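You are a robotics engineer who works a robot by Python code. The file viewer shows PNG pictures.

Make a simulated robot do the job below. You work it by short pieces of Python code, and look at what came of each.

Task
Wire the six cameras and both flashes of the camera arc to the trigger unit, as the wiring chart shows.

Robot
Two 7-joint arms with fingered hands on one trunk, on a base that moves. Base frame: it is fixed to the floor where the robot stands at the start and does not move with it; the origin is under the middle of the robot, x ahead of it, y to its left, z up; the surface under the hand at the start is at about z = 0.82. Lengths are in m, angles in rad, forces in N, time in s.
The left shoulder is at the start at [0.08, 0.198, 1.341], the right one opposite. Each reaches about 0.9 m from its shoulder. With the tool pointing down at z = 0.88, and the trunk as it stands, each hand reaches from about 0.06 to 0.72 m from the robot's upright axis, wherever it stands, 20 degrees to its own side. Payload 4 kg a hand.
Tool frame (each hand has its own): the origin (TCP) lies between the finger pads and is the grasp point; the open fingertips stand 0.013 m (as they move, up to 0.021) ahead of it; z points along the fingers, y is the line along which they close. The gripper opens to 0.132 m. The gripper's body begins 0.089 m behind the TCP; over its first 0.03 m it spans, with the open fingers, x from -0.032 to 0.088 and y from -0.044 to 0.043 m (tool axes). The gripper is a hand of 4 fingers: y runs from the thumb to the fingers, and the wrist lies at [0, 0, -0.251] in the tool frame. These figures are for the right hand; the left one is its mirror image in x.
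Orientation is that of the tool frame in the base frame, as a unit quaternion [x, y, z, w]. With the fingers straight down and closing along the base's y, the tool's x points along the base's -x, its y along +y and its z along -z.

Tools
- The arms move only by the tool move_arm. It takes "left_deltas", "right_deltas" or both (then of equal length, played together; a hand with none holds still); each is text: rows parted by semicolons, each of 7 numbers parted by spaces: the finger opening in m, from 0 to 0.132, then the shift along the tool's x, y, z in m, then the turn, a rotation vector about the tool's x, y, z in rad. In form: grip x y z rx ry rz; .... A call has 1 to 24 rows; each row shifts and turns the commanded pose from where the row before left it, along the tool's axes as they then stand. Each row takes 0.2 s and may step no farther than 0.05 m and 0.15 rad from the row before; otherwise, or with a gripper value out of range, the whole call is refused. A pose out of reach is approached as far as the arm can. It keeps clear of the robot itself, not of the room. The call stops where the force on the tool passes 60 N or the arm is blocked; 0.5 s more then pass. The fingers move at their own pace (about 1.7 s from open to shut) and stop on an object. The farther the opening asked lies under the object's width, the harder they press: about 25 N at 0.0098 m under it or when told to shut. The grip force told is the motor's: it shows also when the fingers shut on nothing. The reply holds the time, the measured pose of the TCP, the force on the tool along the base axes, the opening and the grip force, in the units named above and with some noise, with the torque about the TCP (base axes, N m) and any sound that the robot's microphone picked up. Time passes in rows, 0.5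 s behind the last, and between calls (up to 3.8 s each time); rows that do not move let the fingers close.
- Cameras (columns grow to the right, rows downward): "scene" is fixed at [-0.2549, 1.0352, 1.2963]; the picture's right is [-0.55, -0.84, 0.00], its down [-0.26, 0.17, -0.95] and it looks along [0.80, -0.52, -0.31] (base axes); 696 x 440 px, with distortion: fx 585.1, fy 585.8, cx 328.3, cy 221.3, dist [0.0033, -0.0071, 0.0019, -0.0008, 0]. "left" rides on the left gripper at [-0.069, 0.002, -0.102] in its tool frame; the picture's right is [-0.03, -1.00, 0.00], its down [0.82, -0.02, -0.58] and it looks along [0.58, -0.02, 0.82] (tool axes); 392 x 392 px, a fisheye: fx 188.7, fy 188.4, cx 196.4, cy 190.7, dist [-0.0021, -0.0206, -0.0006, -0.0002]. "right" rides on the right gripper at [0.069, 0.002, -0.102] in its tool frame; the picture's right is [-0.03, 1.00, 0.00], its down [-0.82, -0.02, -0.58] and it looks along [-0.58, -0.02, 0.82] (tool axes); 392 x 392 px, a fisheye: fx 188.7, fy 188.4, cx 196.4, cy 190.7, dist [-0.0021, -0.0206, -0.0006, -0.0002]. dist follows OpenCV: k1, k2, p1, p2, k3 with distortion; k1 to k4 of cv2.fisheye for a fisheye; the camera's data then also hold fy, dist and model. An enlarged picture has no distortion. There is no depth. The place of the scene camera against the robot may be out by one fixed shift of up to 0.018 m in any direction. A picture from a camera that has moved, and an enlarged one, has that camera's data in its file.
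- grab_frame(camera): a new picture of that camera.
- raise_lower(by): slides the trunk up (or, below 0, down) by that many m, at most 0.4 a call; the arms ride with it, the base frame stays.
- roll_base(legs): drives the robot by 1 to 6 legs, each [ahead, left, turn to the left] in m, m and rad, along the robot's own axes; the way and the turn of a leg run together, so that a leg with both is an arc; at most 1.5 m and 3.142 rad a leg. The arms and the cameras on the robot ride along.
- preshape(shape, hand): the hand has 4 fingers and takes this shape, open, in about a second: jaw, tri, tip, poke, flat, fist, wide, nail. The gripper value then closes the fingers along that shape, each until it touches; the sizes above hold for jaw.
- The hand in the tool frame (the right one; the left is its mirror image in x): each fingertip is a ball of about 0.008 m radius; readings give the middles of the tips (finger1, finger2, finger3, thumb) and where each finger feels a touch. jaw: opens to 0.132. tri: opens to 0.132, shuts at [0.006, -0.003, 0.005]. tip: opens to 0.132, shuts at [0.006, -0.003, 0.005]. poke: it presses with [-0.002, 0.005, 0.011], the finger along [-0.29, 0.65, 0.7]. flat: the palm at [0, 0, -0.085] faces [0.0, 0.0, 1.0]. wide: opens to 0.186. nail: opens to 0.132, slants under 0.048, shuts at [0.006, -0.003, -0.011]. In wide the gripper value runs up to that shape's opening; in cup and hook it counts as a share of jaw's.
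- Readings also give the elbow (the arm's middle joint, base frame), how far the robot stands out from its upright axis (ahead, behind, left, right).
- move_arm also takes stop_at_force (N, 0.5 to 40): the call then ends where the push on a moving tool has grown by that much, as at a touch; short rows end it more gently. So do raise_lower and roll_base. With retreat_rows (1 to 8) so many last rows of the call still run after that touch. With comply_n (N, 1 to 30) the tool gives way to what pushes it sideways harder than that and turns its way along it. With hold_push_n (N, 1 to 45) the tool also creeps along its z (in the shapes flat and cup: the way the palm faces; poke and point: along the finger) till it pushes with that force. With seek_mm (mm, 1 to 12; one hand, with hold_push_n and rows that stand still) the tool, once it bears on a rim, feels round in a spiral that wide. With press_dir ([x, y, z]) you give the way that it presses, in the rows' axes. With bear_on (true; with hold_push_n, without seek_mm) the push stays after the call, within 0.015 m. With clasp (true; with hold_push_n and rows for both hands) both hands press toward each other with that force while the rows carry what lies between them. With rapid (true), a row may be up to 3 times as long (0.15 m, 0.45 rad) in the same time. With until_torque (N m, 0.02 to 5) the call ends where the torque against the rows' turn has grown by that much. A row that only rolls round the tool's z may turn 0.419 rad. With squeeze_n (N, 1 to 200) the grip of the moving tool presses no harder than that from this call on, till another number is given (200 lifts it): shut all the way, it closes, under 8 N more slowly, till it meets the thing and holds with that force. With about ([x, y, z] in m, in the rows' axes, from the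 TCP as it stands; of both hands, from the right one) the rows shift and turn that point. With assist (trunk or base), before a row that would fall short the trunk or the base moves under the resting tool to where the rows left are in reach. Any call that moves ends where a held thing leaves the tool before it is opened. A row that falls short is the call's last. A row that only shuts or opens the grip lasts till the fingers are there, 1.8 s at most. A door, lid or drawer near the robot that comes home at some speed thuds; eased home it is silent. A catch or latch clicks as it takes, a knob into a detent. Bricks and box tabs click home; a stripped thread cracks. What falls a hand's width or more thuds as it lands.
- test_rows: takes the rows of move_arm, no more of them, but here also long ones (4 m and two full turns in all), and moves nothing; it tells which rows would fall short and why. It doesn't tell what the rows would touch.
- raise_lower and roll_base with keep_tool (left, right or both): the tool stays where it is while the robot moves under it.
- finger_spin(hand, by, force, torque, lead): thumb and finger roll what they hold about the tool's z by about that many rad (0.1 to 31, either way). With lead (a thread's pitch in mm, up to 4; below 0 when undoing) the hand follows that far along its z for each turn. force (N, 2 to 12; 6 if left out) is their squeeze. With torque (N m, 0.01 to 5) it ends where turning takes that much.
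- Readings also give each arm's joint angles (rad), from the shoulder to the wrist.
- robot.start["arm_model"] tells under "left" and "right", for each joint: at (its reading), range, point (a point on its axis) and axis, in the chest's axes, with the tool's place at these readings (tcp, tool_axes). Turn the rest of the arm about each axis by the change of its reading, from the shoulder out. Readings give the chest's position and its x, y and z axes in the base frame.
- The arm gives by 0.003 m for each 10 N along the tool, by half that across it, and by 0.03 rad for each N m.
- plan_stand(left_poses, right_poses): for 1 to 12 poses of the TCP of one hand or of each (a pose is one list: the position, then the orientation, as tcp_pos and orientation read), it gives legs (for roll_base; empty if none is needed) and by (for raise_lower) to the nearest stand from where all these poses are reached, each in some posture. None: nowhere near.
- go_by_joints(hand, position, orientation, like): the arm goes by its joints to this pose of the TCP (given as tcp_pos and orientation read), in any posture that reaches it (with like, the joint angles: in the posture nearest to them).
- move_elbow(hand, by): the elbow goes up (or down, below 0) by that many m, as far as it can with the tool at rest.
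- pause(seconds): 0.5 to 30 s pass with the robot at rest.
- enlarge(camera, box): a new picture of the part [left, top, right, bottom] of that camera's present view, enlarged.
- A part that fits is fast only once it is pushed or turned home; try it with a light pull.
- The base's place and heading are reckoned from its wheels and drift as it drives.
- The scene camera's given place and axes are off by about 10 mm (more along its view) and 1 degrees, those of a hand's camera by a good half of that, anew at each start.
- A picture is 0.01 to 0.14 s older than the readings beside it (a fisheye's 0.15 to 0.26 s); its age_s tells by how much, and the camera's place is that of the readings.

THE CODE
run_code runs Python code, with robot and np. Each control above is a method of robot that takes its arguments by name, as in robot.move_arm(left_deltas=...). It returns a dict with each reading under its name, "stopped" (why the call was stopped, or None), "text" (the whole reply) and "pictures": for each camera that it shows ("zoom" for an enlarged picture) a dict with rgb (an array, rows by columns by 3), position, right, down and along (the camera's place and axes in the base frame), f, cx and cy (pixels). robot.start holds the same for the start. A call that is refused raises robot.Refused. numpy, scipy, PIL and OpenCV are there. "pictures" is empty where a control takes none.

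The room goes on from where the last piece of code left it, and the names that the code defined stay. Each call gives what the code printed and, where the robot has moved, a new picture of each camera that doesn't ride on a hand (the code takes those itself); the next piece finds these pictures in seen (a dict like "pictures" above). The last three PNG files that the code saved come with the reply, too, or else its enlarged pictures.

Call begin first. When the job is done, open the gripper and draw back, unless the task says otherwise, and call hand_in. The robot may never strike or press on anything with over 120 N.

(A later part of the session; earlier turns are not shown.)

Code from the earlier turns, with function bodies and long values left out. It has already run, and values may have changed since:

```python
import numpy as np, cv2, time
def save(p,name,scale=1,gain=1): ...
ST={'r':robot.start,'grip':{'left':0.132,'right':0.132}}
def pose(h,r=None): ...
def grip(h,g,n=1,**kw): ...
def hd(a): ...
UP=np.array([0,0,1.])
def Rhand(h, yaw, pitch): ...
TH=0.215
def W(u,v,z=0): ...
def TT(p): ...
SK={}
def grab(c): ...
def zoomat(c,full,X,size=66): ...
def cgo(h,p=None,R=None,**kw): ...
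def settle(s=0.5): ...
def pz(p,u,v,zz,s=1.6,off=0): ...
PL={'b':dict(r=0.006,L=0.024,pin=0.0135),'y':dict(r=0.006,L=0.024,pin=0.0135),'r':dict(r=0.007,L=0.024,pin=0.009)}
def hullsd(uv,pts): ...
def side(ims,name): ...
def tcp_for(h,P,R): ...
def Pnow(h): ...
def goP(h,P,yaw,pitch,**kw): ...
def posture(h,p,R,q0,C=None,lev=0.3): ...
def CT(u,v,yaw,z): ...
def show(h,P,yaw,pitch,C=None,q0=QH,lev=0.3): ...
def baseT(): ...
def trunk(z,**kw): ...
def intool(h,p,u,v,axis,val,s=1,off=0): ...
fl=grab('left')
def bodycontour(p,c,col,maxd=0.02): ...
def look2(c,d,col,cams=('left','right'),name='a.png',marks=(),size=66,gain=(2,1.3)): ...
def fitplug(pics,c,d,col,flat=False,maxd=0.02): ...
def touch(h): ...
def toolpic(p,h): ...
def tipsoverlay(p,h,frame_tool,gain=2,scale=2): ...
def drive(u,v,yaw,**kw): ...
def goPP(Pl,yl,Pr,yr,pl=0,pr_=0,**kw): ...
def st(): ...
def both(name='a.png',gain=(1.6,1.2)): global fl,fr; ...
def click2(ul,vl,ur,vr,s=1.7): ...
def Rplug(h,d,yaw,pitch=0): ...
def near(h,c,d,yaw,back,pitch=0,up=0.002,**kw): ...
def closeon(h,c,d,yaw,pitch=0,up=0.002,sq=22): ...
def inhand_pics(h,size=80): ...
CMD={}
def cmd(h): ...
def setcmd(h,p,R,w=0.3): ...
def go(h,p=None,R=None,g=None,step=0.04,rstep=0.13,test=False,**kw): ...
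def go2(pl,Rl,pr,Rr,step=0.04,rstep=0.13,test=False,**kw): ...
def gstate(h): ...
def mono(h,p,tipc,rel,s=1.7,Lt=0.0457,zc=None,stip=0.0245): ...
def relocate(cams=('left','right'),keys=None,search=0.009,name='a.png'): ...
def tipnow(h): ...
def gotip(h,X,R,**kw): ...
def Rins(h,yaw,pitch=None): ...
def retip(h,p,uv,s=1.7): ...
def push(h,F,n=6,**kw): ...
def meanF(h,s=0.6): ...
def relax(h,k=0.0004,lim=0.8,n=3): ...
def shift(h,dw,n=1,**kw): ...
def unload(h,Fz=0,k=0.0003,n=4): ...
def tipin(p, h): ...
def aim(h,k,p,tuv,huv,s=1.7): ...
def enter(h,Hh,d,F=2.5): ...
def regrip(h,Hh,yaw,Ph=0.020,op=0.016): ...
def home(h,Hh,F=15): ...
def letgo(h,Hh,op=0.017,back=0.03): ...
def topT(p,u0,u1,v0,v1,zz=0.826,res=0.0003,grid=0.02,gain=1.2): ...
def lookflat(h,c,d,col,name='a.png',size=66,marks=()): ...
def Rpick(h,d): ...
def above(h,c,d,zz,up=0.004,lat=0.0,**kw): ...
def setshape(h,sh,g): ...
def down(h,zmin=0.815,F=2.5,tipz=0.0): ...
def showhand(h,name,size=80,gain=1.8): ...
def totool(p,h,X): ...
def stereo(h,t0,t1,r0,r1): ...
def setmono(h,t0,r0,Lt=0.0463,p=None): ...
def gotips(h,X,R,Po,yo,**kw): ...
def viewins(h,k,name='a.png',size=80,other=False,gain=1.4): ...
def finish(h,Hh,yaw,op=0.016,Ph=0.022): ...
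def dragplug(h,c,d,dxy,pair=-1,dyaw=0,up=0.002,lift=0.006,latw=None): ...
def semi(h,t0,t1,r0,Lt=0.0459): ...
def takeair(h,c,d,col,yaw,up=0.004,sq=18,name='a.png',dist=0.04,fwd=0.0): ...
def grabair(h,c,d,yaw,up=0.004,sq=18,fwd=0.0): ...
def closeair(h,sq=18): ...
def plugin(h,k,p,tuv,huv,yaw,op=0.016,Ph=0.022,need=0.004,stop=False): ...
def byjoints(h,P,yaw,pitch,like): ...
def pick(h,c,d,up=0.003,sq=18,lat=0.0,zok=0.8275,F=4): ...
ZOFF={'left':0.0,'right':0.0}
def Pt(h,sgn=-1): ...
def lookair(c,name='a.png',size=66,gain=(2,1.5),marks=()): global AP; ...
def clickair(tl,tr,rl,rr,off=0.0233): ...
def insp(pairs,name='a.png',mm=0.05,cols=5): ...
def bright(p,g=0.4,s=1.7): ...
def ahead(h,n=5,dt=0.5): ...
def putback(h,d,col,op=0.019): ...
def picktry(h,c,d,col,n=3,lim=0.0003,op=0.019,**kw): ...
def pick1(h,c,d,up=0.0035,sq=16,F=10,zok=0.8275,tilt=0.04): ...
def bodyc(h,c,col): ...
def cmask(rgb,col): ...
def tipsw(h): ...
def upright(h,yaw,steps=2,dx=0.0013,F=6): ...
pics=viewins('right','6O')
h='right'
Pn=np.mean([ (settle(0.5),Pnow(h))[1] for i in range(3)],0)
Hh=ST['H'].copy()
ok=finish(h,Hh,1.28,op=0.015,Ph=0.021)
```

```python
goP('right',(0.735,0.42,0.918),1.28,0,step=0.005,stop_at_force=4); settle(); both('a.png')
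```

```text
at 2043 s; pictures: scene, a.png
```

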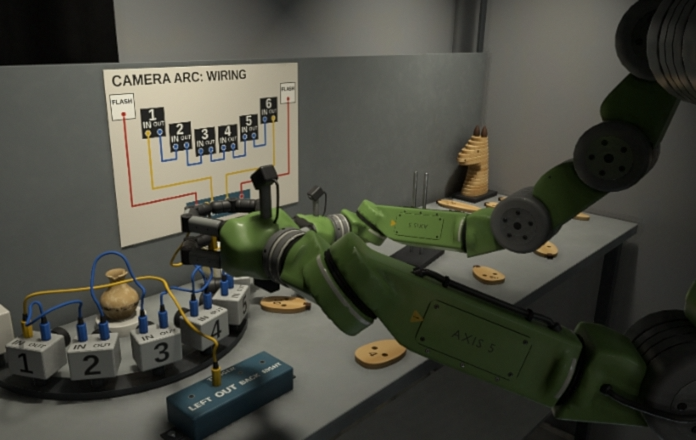

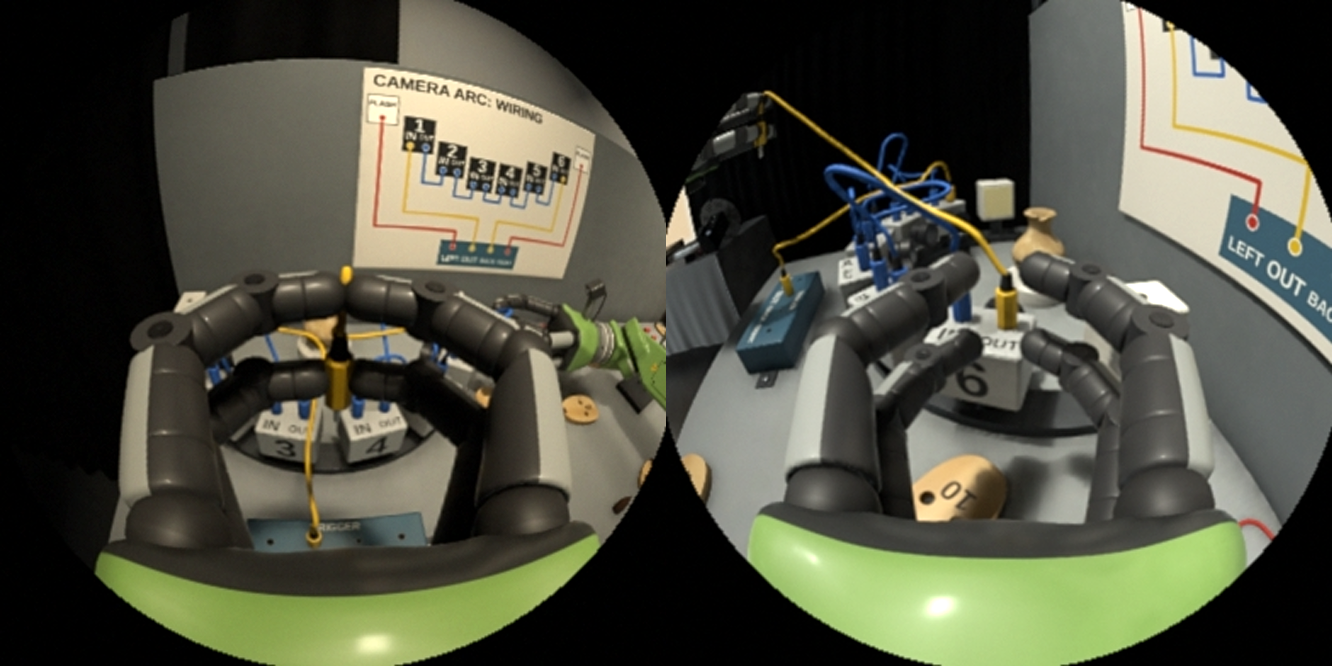

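```python
goP('right',(0.725,0.40,1.03),1.2,0.05,step=0.012,stop_at_force=4)
goP('right',(0.69,0.36,1.16),0.9,0.2,step=0.025)
goP('left',(0.555,0.605,1.02),-0.1,0,step=0.012)
print(TT(SK['TB'])); q=ST['r']['left_joint angles']
for b in [(-0.1,0.36,0.2,1.22),(-0.08,0.25,0.35,1.22),(-0.03,0.15,0.45,1.22)]:
    C=CT(*b); print(b)
    show('left',(0.555,0.605,1.02),-0.1,0,C=C,q0=q)
    show('left',(0.541,0.612,0.93),0.2,0,C=C)
    show('left',(0.541,0.612,0.875),0.45,0,C=C)
st()
```

```text
[0.5385 0.6107 0.8564]
(-0.1, 0.36, 0.2, 1.22)
left (0.555, 0.605, 1.02) -0.1 q [-0.04 -0.35  1.12  1.16  0.78 -0.51  1.09] err 0.0000 mg 0.54 elbow [0.02 0.58 0.97] wrist [0.32 0.63 1.04]
left (0.541, 0.612, 0.93) 0.2 q [-0.21 -0.35  0.9   1.17  2.12  0.3  -0.71] err 0.0000 mg 0.74 elbow [-0.    0.57  0.94] wrist [0.31 0.56 0.95]
left (0.541, 0.612, 0.875) 0.45 q [-0.36 -0.18  0.71  1.04  1.4   0.7  -0.19] err 0.0000 mg 0.95 elbow [0.02 0.55 0.93] wrist [0.32 0.51 0.89]
(-0.08, 0.25, 0.35, 1.22)
left (0.555, 0.605, 1.02) -0.1 q [ 0.06 -0.28  1.36  0.7   1.38 -0.63  0.57] err 0.0000 mg 0.30 elbow [0.03 0.51 1.01] wrist [0.32 0.63 1.04]
left (0.541, 0.612, 0.93) 0.2 q [-0.08 -0.35  1.14  0.83  0.94 -0.09  0.68] err 0.0000 mg 0.52 elbow [0.01 0.48 0.97] wrist [0.31 0.56 0.95]
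left (0.541, 0.612, 0.875) 0.45 q [-0.24 -0.13  0.68  1.02  1.48  0.39 -0.11] err 0.0000 mg 0.97 elbow [0.02 0.47 0.93] wrist [0.32 0.51 0.89]
(-0.03, 0.15, 0.45, 1.22)
left (0.555, 0.605, 1.02) -0.1 q [ 0.19 -0.16  1.36  0.53  1.63 -0.88  0.46] err 0.0000 mg 0.30 elbow [0.07 0.45 1.03] wrist [0.32 0.63 1.04]
left (0.541, 0.612, 0.93) 0.2 q [ 0.08 -0.3   1.13  0.77  1.55 -0.38  0.21] err 0.0000 mg 0.53 elbow [0.04 0.41 0.97] wrist [0.31 0.56 0.95]
left (0.541, 0.612, 0.875) 0.45 q [-0.07 -0.16  0.71  1.02  1.55  0.08 -0.02] err 0.0000 mg 0.95 elbow [0.04 0.39 0.93] wrist [0.32 0.51 0.89]
left P [0.5552 0.6061 1.019 ] yaw -0.10 pitch 0.00 q [0.101, -0.625, 0.831, 1.616, 1.368, -0.696, 0.635] F [-1.0, 0.2, 0.3] w 0.0013 touch [None, [0.0179, 0.0059, -0.0118], [0.0169, -0.0052, -0.0126], None]
right P [0.6892 0.3592 1.1604] yaw 0.90 pitch 0.20 q [0.272, -0.272, 1.023, 1.637, 1.286, -1.487, 1.449] F [0.6, -0.4, -0.2] w 0.015 touch None
t 2056.5 base [0.0607 0.2965 0.354  1.2915] []
at 2057 s; pictures: scene
```

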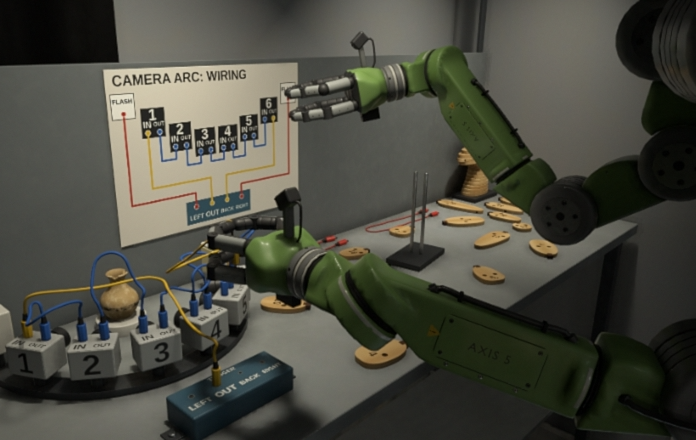

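```python
h='left'
drive(-0.08,0.25,0.35,keep_tool='left'); CMD.clear()
trunk(1.22,keep_tool='left'); settle(); CMD.clear(); gstate(h)
goP(h,(0.525,0.595,0.96),0.05,0,step=0.01,stop_at_force=4)
goP(h,(0.512,0.592,0.912),0.2,0,step=0.008,stop_at_force=4); st()
goP(h,(0.515,0.598,0.905),0.45,-0.03,step=0.008,rstep=0.04,stop_at_force=4); settle(); st()
relocate(keys=['TL','TB','TR'],search=0.012,name='b.png'); both('a.png')
```

```text
base [-0.0797  0.2499  0.345   1.2909]
left grip: ahead of pads -0.1 mm, skew 0.6, z -11.9, x 17.6, halfgap 11.1, gf 16 Q None None
left P [0.5116 0.5924 0.9109] yaw 0.20 pitch 0.01 q [-0.119, -0.445, 1.026, 1.033, 0.581, -0.065, 1.023] F [1.1, 0.0, 0.5] w 0.0013 touch [None, [0.0173, 0.0063, -0.0121], [0.0184, -0.0061, -0.0126], None]
right P [0.5499 0.3134 1.0898] yaw 0.90 pitch 0.20 q [0.271, -0.239, 0.942, 1.688, 1.285, -1.489, 1.452] F [0.0, 0.3, -0.7] w 0.015 touch None
t 2073.3 base [-0.0798  0.2499  0.345   1.2277] []
left P [0.5146 0.5973 0.9042] yaw 0.45 pitch -0.03 q [-0.269, -0.494, 1.482, 0.356, 0.857, 0.52, 0.485] F [0.9, -0.4, -1.4] w 0.0013 touch [None, [0.0175, 0.0058, -0.0121], [0.0182, -0.0062, -0.0117], None]
right P [0.5498 0.3133 1.0898] yaw 0.90 pitch 0.20 q [0.271, -0.206, 0.874, 1.731, 1.286, -1.497, 1.463] F [0.3, 0.0, 0.3] w 0.015 touch None
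t 2075.9 base [-0.0798  0.2499  0.345   1.2316] []
no holes seen
at 2079 s; pictures: scene, b.png, a.png
```

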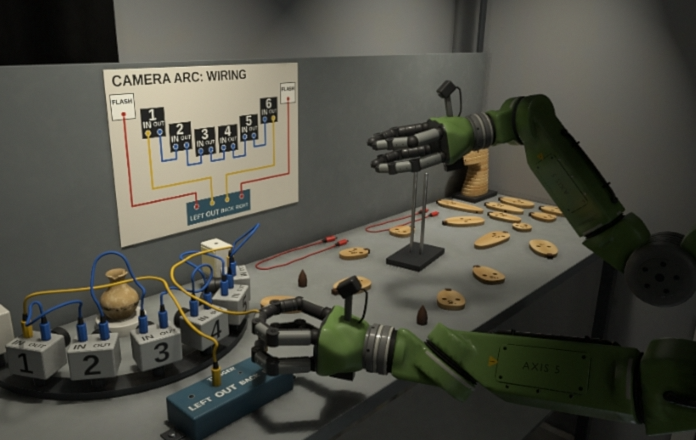

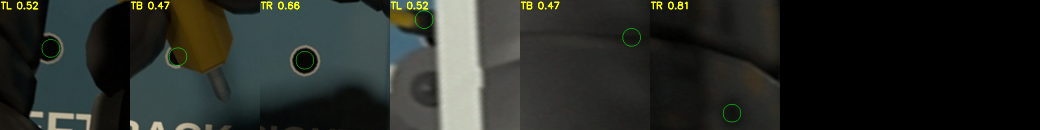

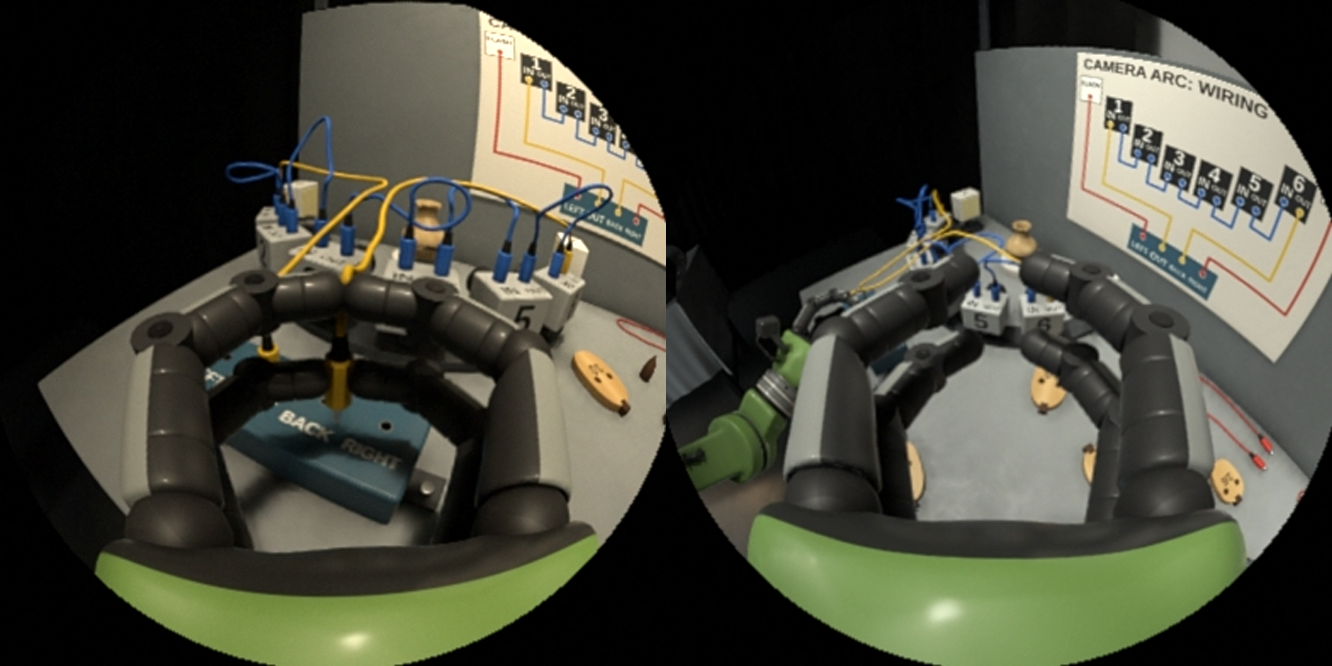

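```python
X=pz(fl,385.5,426,SK['TR'][2],1.7); dd=X-SK['TR']; print(dd*1000)
for k in SK: SK[k]=SK[k]+dd
Ri=Rins('left',0.47,pitch=-0.04)
gotip('left',SK['TB']+0.009*UP,Ri,step=0.005,stop_at_force=4); settle()
st(); both('b.png'); pics=viewins('left','TB',gain=2.2)
```

```text
[-0.2269  5.8098  0.    ]
left P [0.5425 0.6177 0.8914] yaw 0.47 pitch -0.04 q [-0.236, -0.291, 1.299, 0.325, 0.794, 0.52, 0.543] F [0.4, 0.5, 0.3] w 0.0013 touch [None, [0.0181, 0.0059, -0.0116], [0.0173, -0.0059, -0.012], None]
right P [0.5498 0.3133 1.0898] yaw 0.90 pitch 0.20 q [0.271, -0.206, 0.874, 1.733, 1.286, -1.497, 1.464] F [-0.1, -0.3, -0.5] w 0.015 touch None
t 2086.3 base [-0.0798  0.2499  0.345   1.2316] []
at 2088 s; pictures: scene, b.png, a.png
```

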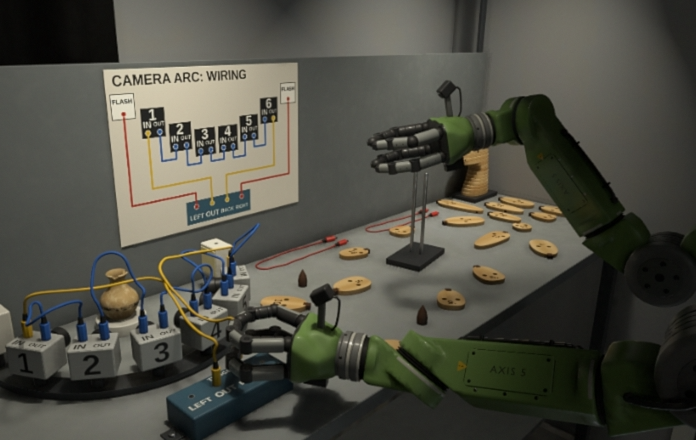

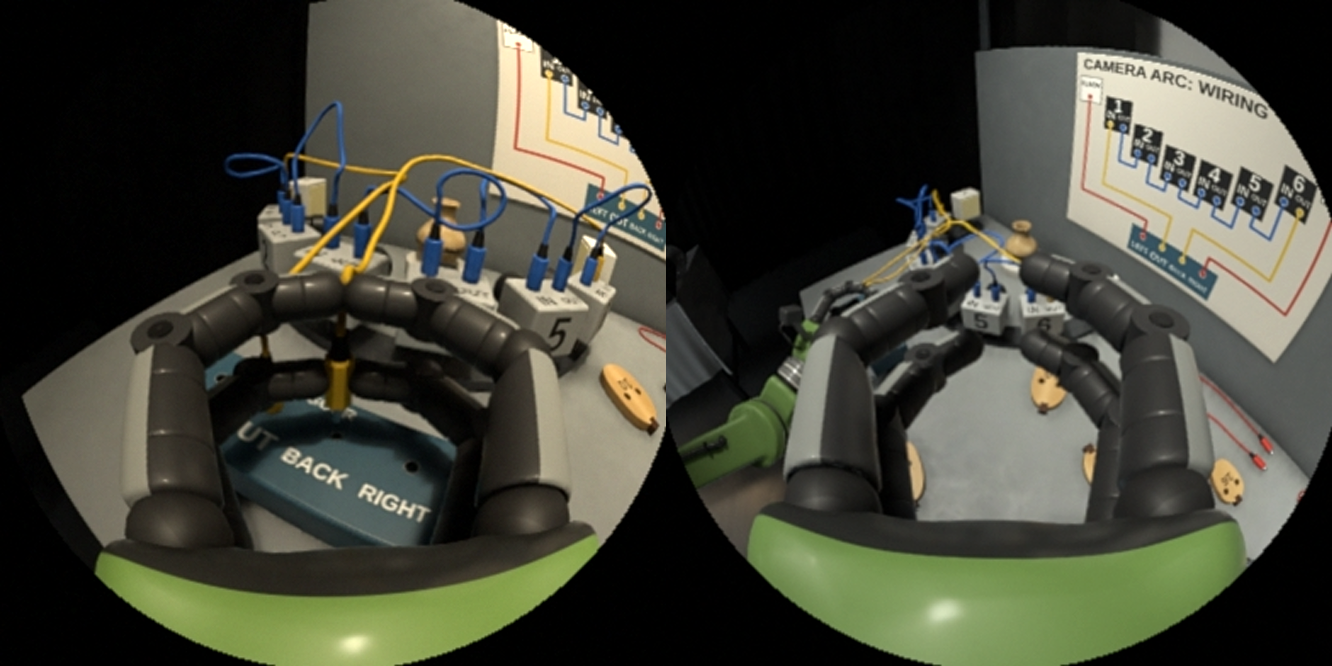

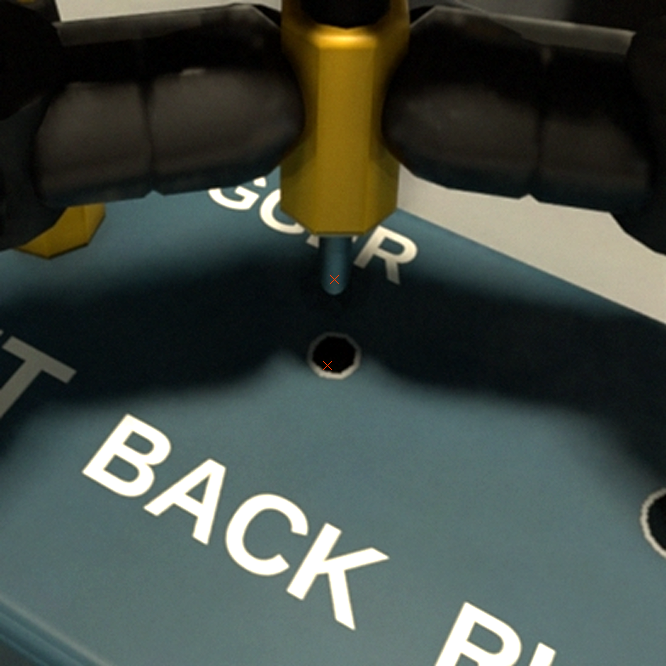

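```python
def plugin2(h,k,p,tuv,huv,yaw,op=0.015,Ph=0.021,full=0.0055,mini=0.0012):
    z0=np.mean([Pnow(h)[2],(settle(0.5),Pnow(h)[2])[1]])
    Hh,d=aim(h,k,p,tuv,huv); enter(h,Hh,d); ST['H']=Hh
    dep=lambda: (z0-np.mean([Pnow(h)[2],(settle(0.5),Pnow(h)[2])[1]]))+d[2]
    push(h,5,n=6); D=dep(); print('depth %.1f'%(D*1000))
    if D<mini: print('NOT IN'); globals()['pics']=viewins(h,k,gain=2); return False
    for i in range(3):
        if D>full: break
        shift(h,-0.001*hd(TH+yaw)); push(h,6,n=5); D=dep(); print('depth %.1f'%(D*1000))
    if D<full-0.001: print('BINDS'); globals()['pics']=viewins(h,k,gain=2); return False
    return finish2(h,yaw,op,Ph)
def finish2(h,yaw,op=0.015,Ph=0.021):
    unload(h,Fz=1.5); Pn=np.mean([(settle(0.5),Pnow(h))[1] for i in range(3)],0); Hh=ST['H'].copy(); print('H-P',pose(h)[1].T@(Hh-Pn)*1000); Hh[:2]=Pn[:2]; ST['H']=Hh
    return finish(h,Hh,yaw,op,Ph)
ok=plugin2('left','TB',pics[0],(334,280),(334,357),0.47); print(ok); st(); both('b.png')
```

```text
hole-tip [-1.8006 -1.7427 -9.1487] hole-map [1.2227 0.0854 0.    ]
STOP stopped in row 17 (left hand): the force on the tool changed by as much as was asked; the commanded pose now lies on the row's line, as far along as the tool got
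tip depth -3.4 F [0.08, 0.93, 0.02]
moved [ 0.3  0.4 -4.2] F [-0.08, 0.47, 2.34] [-0.8, 0.4, 3.3] M [-0.02, 0.05, -0.01] []
left grip: ahead of pads -0.2 mm, skew 0.6, z -12.0, x 18.5, halfgap 11.1, gf 16 Q None None
depth 7.3
 unloaded F [0.44 0.13 2.54] P z 0.8747
H-P [18.3881  0.5292  0.129 ]
 unloaded F [ 0.67 -0.06  0.95] P z 0.8748
 regrip err [-0.5517  0.5126  1.7243]
left grip: ahead of pads -0.6 mm, skew 0.0, z -11.4, x 18.7, halfgap 11.1, gf 5 Q None None
 F [ 0.27  0.45 -0.18]
moved [ 2.3  0.9 -6.4] F [-0.85, 0.56, 10.0] [-1.5, 1.2, 15.7] M [-0.03, 0.17, -0.03] ['heard: snap']
left grip: ahead of pads -0.8 mm, skew 0.5, z -12.1, x 18.4, halfgap 10.2, gf 23 Q None None
SNAP P above top 13.9 [None, [0.019, 0.007, -0.0118], [0.0178, -0.0051, -0.0123], None]
 unloaded F [-0.71 -0.35  7.1 ] P z 0.8707
True
left P [0.5124 0.6009 0.8687] yaw 0.47 pitch -0.00 q [-0.267, -0.445, 1.382, 0.37, 0.855, 0.543, 0.496] F [0.1, 0.3, 0.5] w 0.0152 touch None
right P [0.5503 0.3122 1.0898] yaw 0.89 pitch 0.20 q [0.271, -0.187, 0.869, 1.74, 1.288, -1.515, 1.487] F [0.1, -0.3, 0.1] w 0.015 touch None
t 2122.4 base [-0.0798  0.2499  0.345   1.2246] []
at 2122 s; pictures: scene, a.png, b.png
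```

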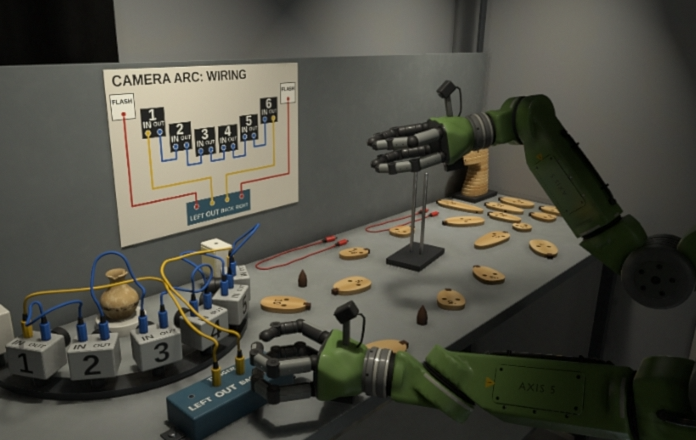

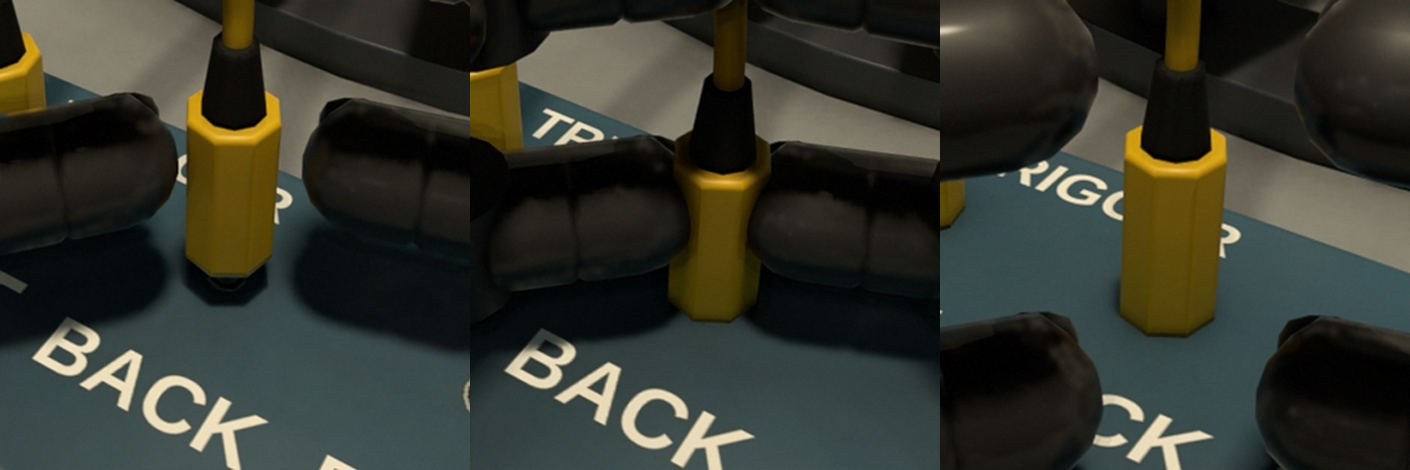

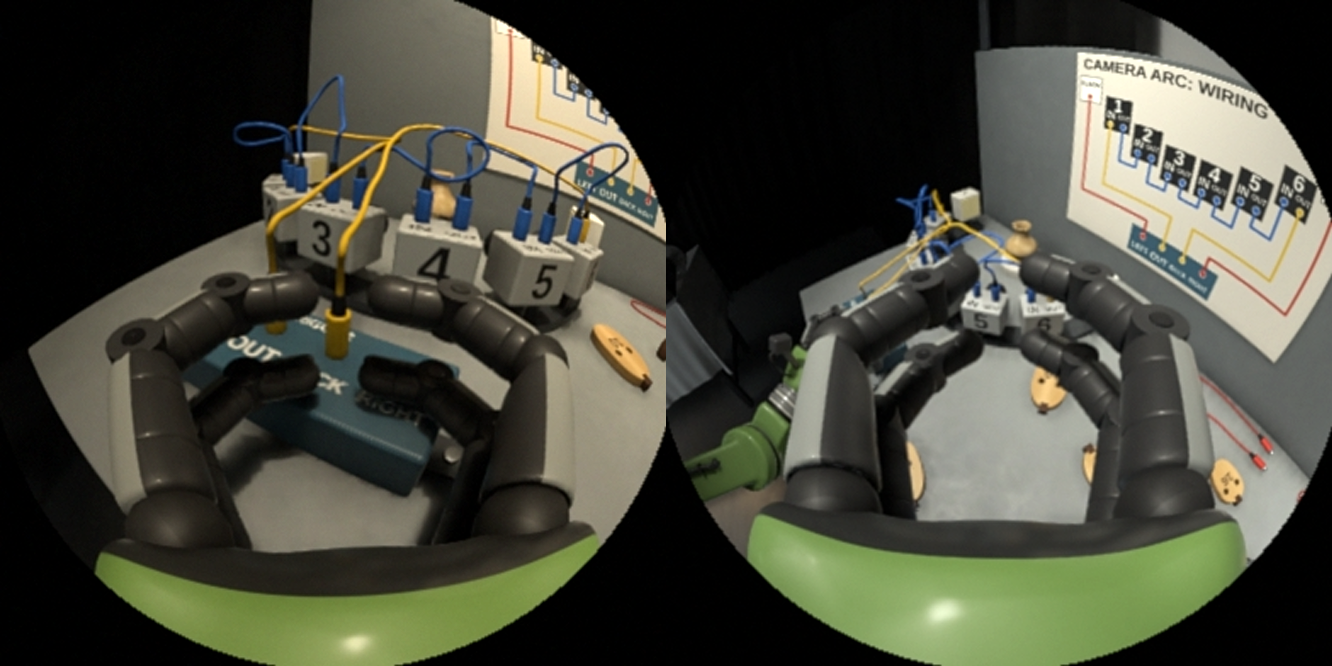

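```python
h='left'
goP(h,(0.488,0.59,0.895),0.45,0,step=0.008)
goP(h,(0.48,0.60,0.915),0.05,0,step=0.008,rstep=0.06); st()
goP(h,(0.47,0.63,1.0),-0.1,0.15,step=0.02)
trunk(1.40); settle(); CMD.clear(); st()
C=CT(0.09,0.34,0.9,1.40)
show('right',(0.82,0.08,0.83),np.pi/2,np.pi/2,C=C,q0=[1.0,0.3,0.4,0.9,0.7,-2.0,0.5])
show('right',(0.76,0.10,1.0),np.pi/2,np.pi/2,C=C,q0=[1.0,0.3,0.4,0.9,0.7,-2.0,0.5])
```

```text
left P [0.48   0.601  0.9157] yaw 0.05 pitch -0.00 q [0.033, -0.405, 0.775, 1.386, 1.194, -0.433, 0.623] F [0.9, -0.6, 0.6] w 0.0151 touch None
right P [0.55   0.3124 1.0901] yaw 0.90 pitch 0.20 q [0.271, -0.239, 0.998, 1.66, 1.288, -1.515, 1.487] F [0.1, -1.1, 0.3] w 0.015 touch None
t 2125.9 base [-0.0798  0.2499  0.345   1.2128] []
left P [0.4699 0.6312 1.1809] yaw -0.09 pitch 0.15 q [0.208, -0.41, 1.11, 1.312, 1.173, -1.011, 1.038] F [0.3, 0.4, 0.5] w 0.0151 touch None
right P [0.5513 0.3133 1.2698] yaw 0.89 pitch 0.20 q [0.272, -0.258, 1.011, 1.649, 1.288, -1.497, 1.463] F [0.3, -0.2, 0.1] w 0.015 touch None
t 2131.0 base [-0.0798  0.2499  0.345   1.3984] []
right (0.82, 0.08, 0.83) 1.57 q [ 1.23  0.85 -0.12  0.64  0.49 -1.63  0.16] err 0.0000 mg 0.33 elbow [0.54 0.19 1.19] wrist [0.82 0.1  1.09]
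right (0.76, 0.1, 1.0) 1.57 q [ 1.23  0.09  1.32  0.35  0.76 -2.18  0.43] err 0.0000 mg 0.31 elbow [0.47 0.22 1.24] wrist [0.76 0.12 1.26]
at 2131 s; pictures: scene
```

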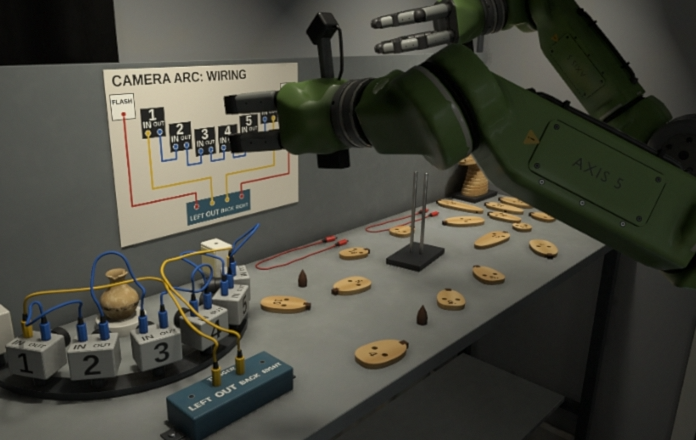

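```python
h='right'
goP(h,(0.55,0.26,1.17),1.1,0.9,step=0.03)
goP(h,(0.55,0.22,1.06),1.4,np.pi/2,step=0.03)
ZOFF['right']=0.0; grip(h,0.019)
drive(0.0,0.30,0.6,keep_tool='right'); CMD.clear()
goP(h,(0.66,0.22,1.04),1.5,np.pi/2,step=0.03)
drive(0.09,0.34,0.9,keep_tool='right'); CMD.clear()
goP(h,(0.78,0.13,0.99),np.pi/2,np.pi/2,step=0.02); goP(h,(0.79,0.06,0.96),np.pi/2,np.pi/2,step=0.02,stop_at_force=6); settle(); st()
z=zoomat(h,grab(h),W(0.80,0.12,0.826),300)
save(topT(z,0.62,0.94,-0.06,0.34,res=0.0005),'a.png'); both('b.png')
```

```text
base [0.0001 0.2996 0.597  1.4017]
base [0.0908 0.342  0.904  1.4014]
left P [0.3528 0.956  1.1808] yaw 0.46 pitch 0.15 q [0.209, -0.408, 1.11, 1.312, 1.175, -1.012, 1.04] F [-0.4, 0.5, -0.4] w 0.0151 touch None
right P [0.7893 0.06   0.9608] yaw 1.14 pitch 1.57 q [1.3, 0.398, 0.684, 0.635, 0.738, -2.124, 0.333] F [-0.2, -0.2, -0.3] w 0.0185 touch None
t 2151.7 base [0.0908 0.342  0.904  1.3983] []
at 2152 s; pictures: scene, a.png, b.png
```

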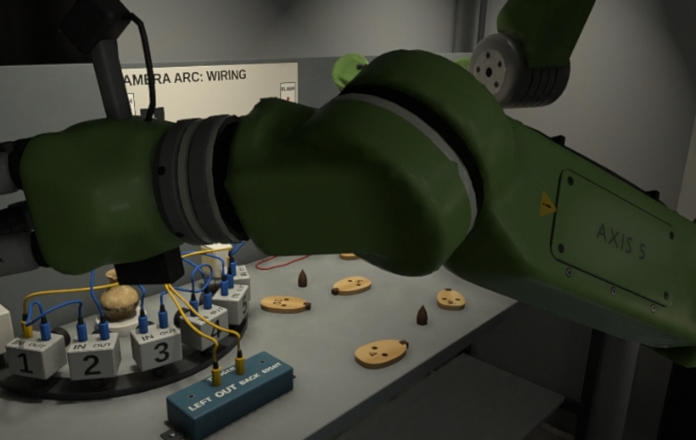

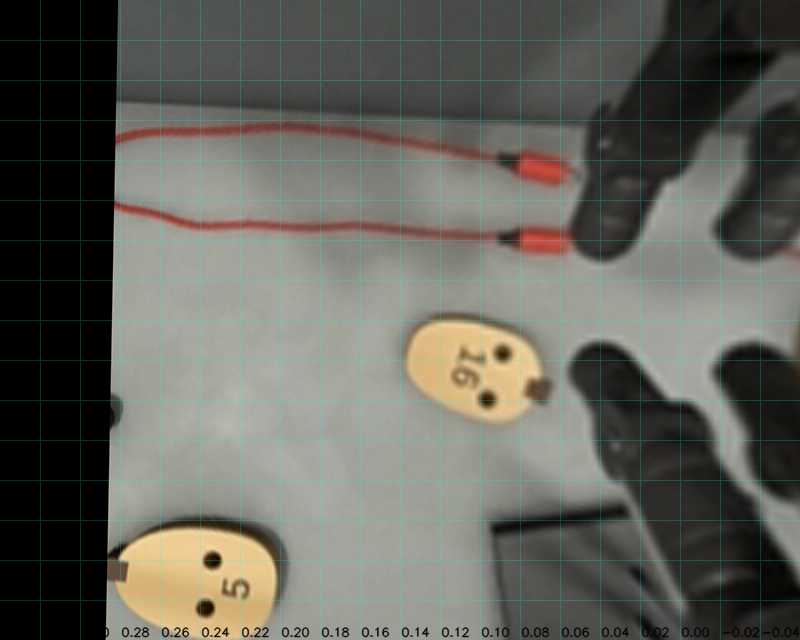

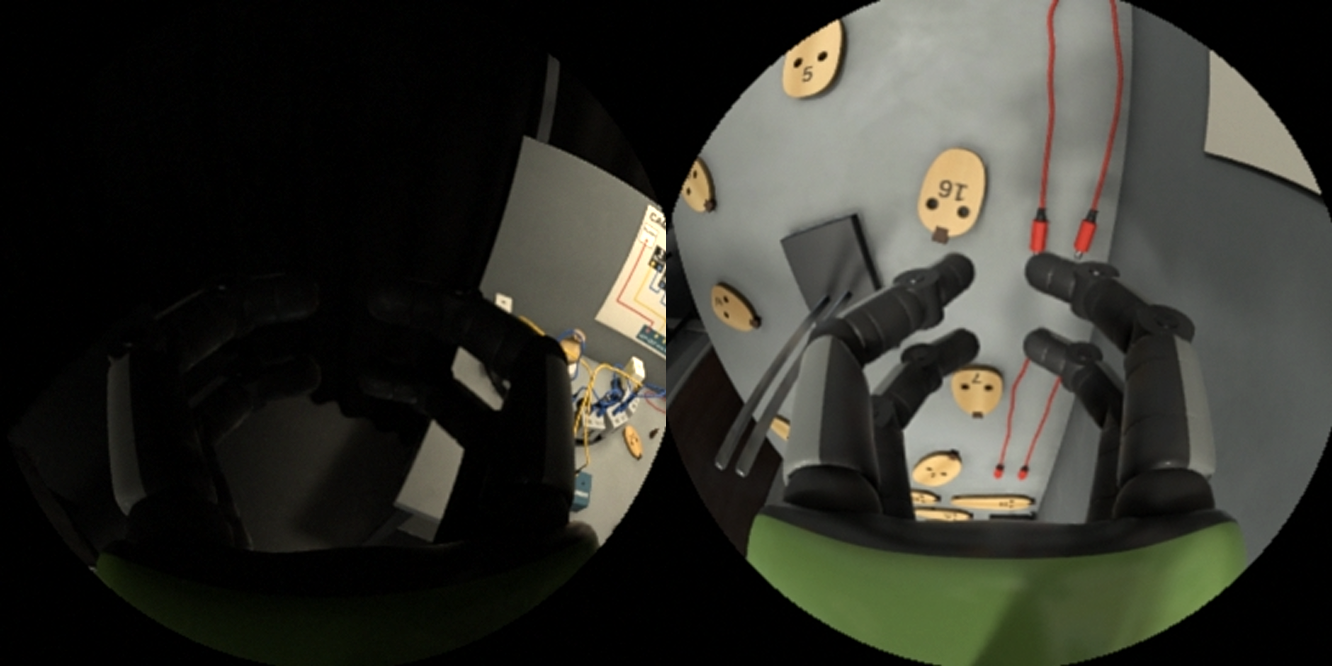

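```python
ZOFF['right']=0.0161
trunk(1.37,keep_tool='right'); CMD.clear()
c=W(0.8195,0.0675,0.828); d=hd(TH-np.pi/2-0.03)
above(h,c,d,0.885,step=0.01,stop_at_force=4); settle()
c,d=lookflat(h,c,d,'r'); st(); both('b.png')
```

```text
plug [0.8217 0.0704 0.828 ] [-0.0009 -1.      0.    ] res 0.78
left P [0.3526 0.9554 1.1524] yaw 0.46 pitch 0.15 q [0.209, -0.401, 1.089, 1.321, 1.176, -1.009, 1.033] F [0.6, 0.4, -0.1] w 0.0151 touch None
right P [0.8192 0.0709 0.8832] yaw -0.21 pitch 1.57 q [1.26, 0.581, 0.443, 0.56, 0.625, -1.927, 0.293] F [0.1, 0.6, -0.3] w 0.0185 touch None
t 2156.4 base [0.0908 0.342  0.904  1.3729] []
at 2156 s; pictures: scene, a.png, b.png
```

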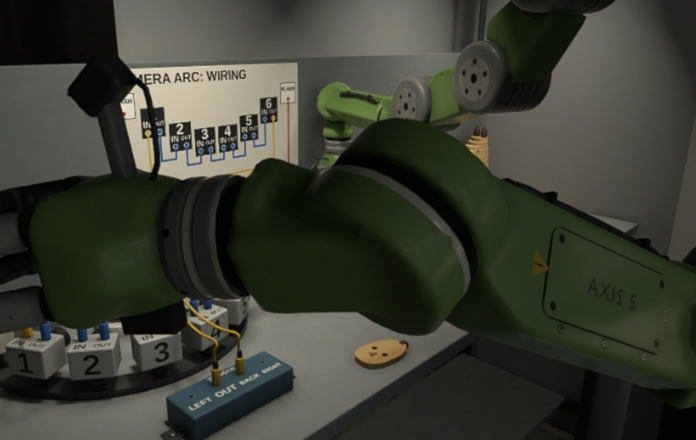

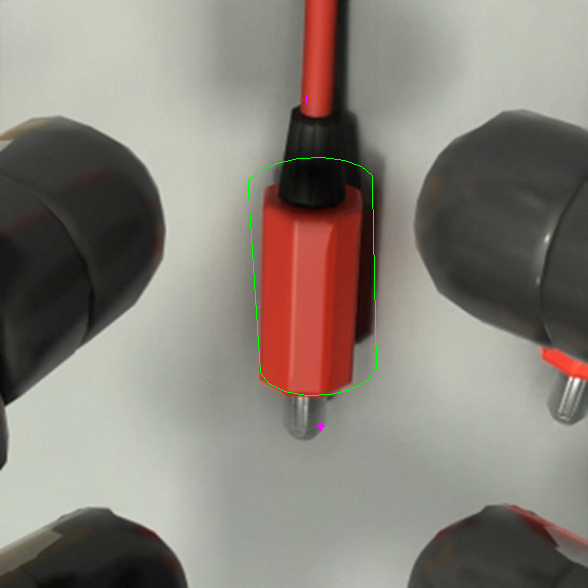

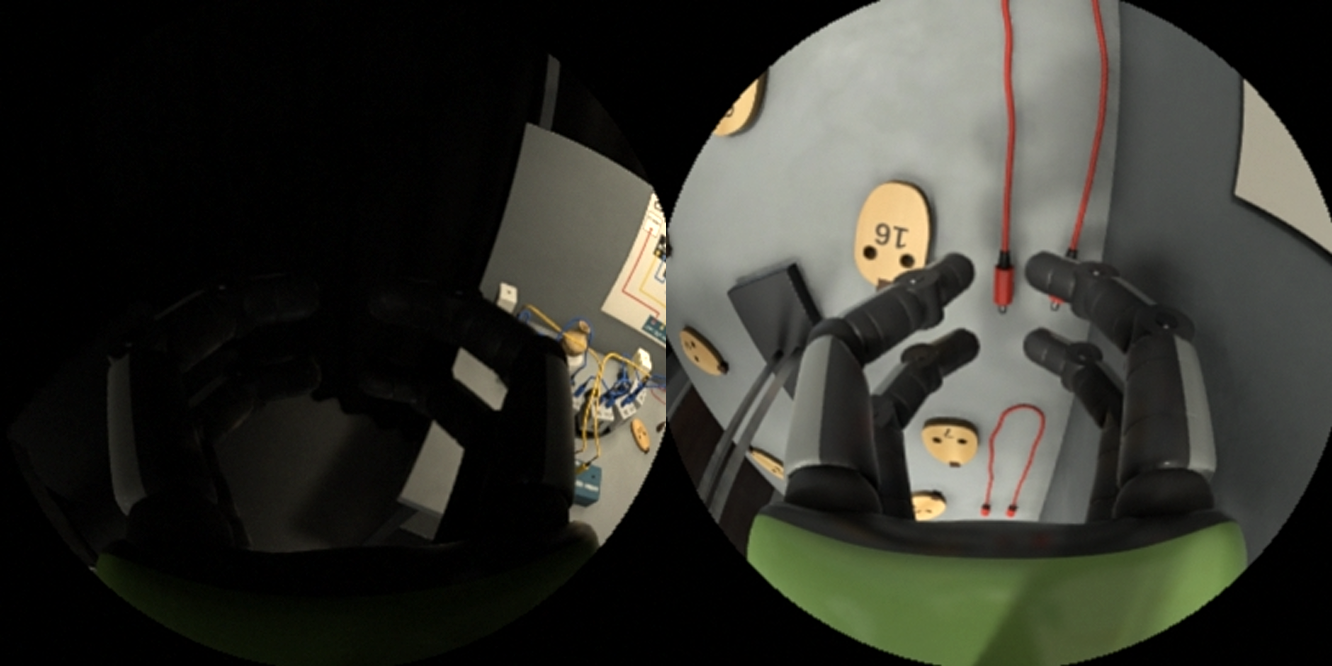

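```python
PL['r']={'r':0.0057,'L':0.0235,'pin':0.0095}
c[2]=0.8267; c,d=lookflat(h,c,d,'r','b.png')
def pickt(h,c,d,up=0.003,F=12,zok=0.8275,tilt=0.04,sq=10):
    R=Rhand(h,np.arctan2(-d[1],-d[0]),np.pi/2-tilt); P=c-up*d; P[2]=0.856; cgo(h,tcp_for(h,P,R),R,step=0.008,stop_at_force=4); down(h)
    print(ST['r'][h+'_moment'],ST['r'][h+'_wrist_force'])
    if Pnow(h)[2]>zok:
        p,R=pose(h); go(h,p+0.03*UP,R,step=0.01); raise RuntimeError('landed on something')
    grip(h,0.014,n=6,hold_push_n=F,squeeze_n=18); print('P z %.4f'%Pnow(h)[2],ST['r'].get(h+'_touch'),ST['r'][h+'_fingertips'][1:3])
    grip(h,0.0,n=3,squeeze_n=18,hold_push_n=F); print('P z %.4f'%Pnow(h)[2]); gstate(h); CMD.pop(h,None)
    p,R=pose(h); go(h,p+0.008*UP,R,step=0.004)
    grip(h,0.0,n=1,squeeze_n=sq)
    return ahead(h)
a=pickt(h,c,d); showhand(h,'a.png',gain=1.3)
```

```text
plug [0.8212 0.0684 0.8267] [-0.0867 -0.9962  0.    ] res 0.22
STOP stopped in row 14 (right hand): the force on the tool changed by as much as was asked; the commanded pose now lies on the row's line, as far along as the tool got
P z 0.8270 [None, None, [-0.0226, -0.0161, 0.0132], None]
[-0.05, 0.02, 0.0] [-0.7, 0.2, 1.5]
P z 0.8262 [None, [-0.0231, 0.013, 0.0142], [-0.0231, -0.0116, 0.0122], [0.0142, -0.0172, 0.0154]] [[-0.0183, 0.0134, 0.0049], [-0.0187, -0.0133, 0.0052]]
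P z 0.8268
right grip: ahead of pads 6.8 mm, skew -0.2, z 12.5, x -21.0, halfgap 12.7, gf 10 Q [0.014, 0.0062, 0.0149] None
right ahead [1.9 2.  1.7 1.7 2.4] mean 1.93 halfgap 10.5 w 0.0001
at 2170 s; pictures: scene, b.png, a.png
```

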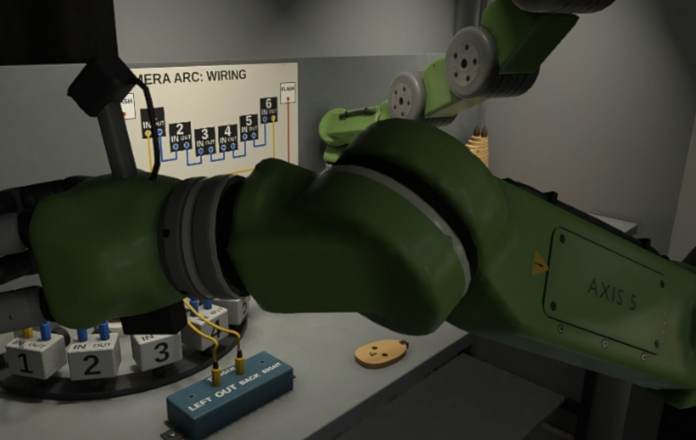

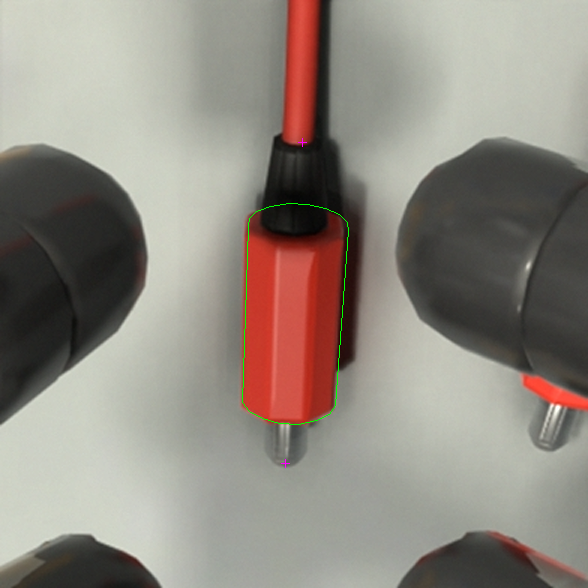

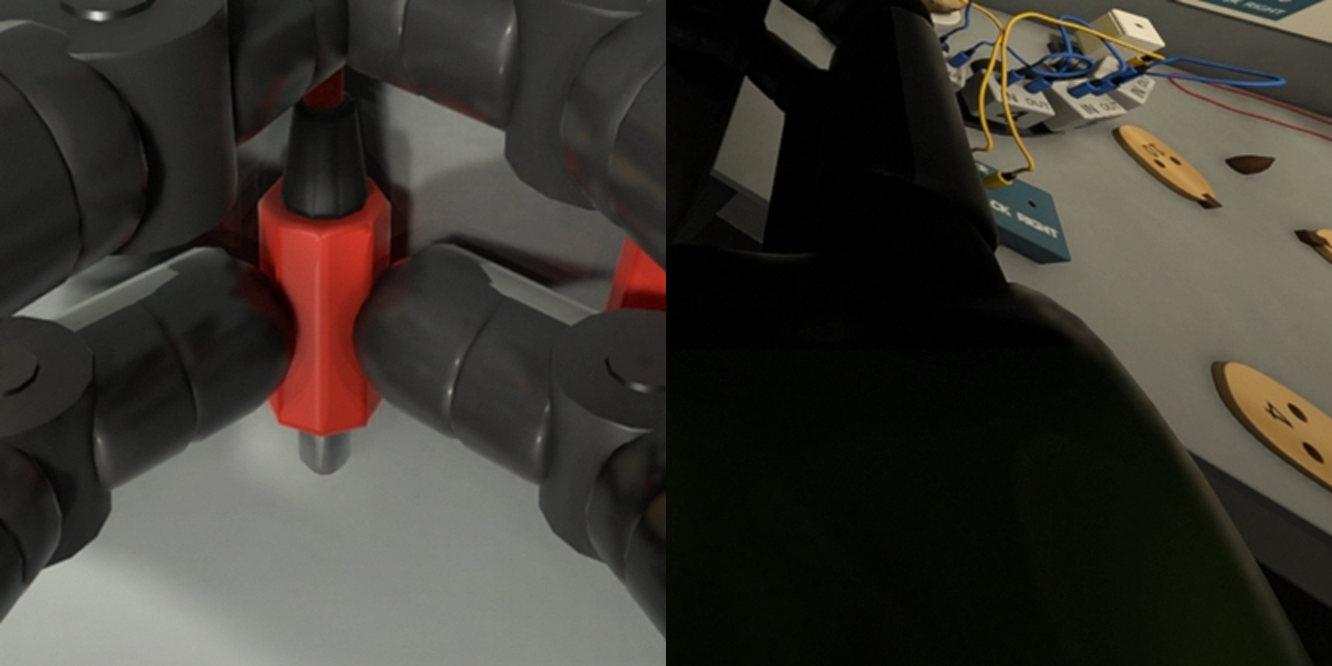

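```python
p,R=cmd(h); dxy=W(-0.022,-0.058,0)-W(0,0,0)
go(h,p+dxy-0.003*UP,R,step=0.01,stop_at_force=6); gstate(h)
down(h); grip(h,0.020,n=2); CMD.pop(h,None); p,R_=pose(h); c2=c+dxy
go(h,p+0.05*UP-0.025*hd(TH),R,step=0.01); settle()
setshape(h,'nail',0.019); ZOFF['right']=0.0
above(h,c2,d,0.875,step=0.01,stop_at_force=4); settle()
c,d=lookflat(h,c2,d,'r'); both('b.png'); st()
```

```text
right grip: ahead of pads 1.4 mm, skew -0.3, z 6.6, x -18.6, halfgap 10.5, gf 5 Q None None
STOP stopped in row 2 (right hand): the force on the tool changed by as much as was asked; the commanded pose now lies on the row's line, as far along as the tool got
P z 0.8274 [None, [-0.0181, 0.0056, 0.0073], [-0.019, -0.0049, 0.0067], None]
plug [0.7981 0.0122 0.8267] [-0.1173 -0.9931  0.    ] res 0.20
left P [0.352  0.955  1.1524] yaw 0.47 pitch 0.15 q [0.209, -0.401, 1.089, 1.321, 1.176, -1.009, 1.033] F [0.3, 0.0, -0.2] w 0.0151 touch None
right P [0.7992 0.0144 0.8753] yaw -2.04 pitch 1.57 q [1.363, 0.663, 0.346, 0.475, 0.555, -1.791, 0.183] F [-0.8, -0.1, 0.3] w 0.0191 touch None
t 2182.8 base [0.0908 0.342  0.904  1.374 ] []
at 2183 s; pictures: scene, a.png, b.png
```

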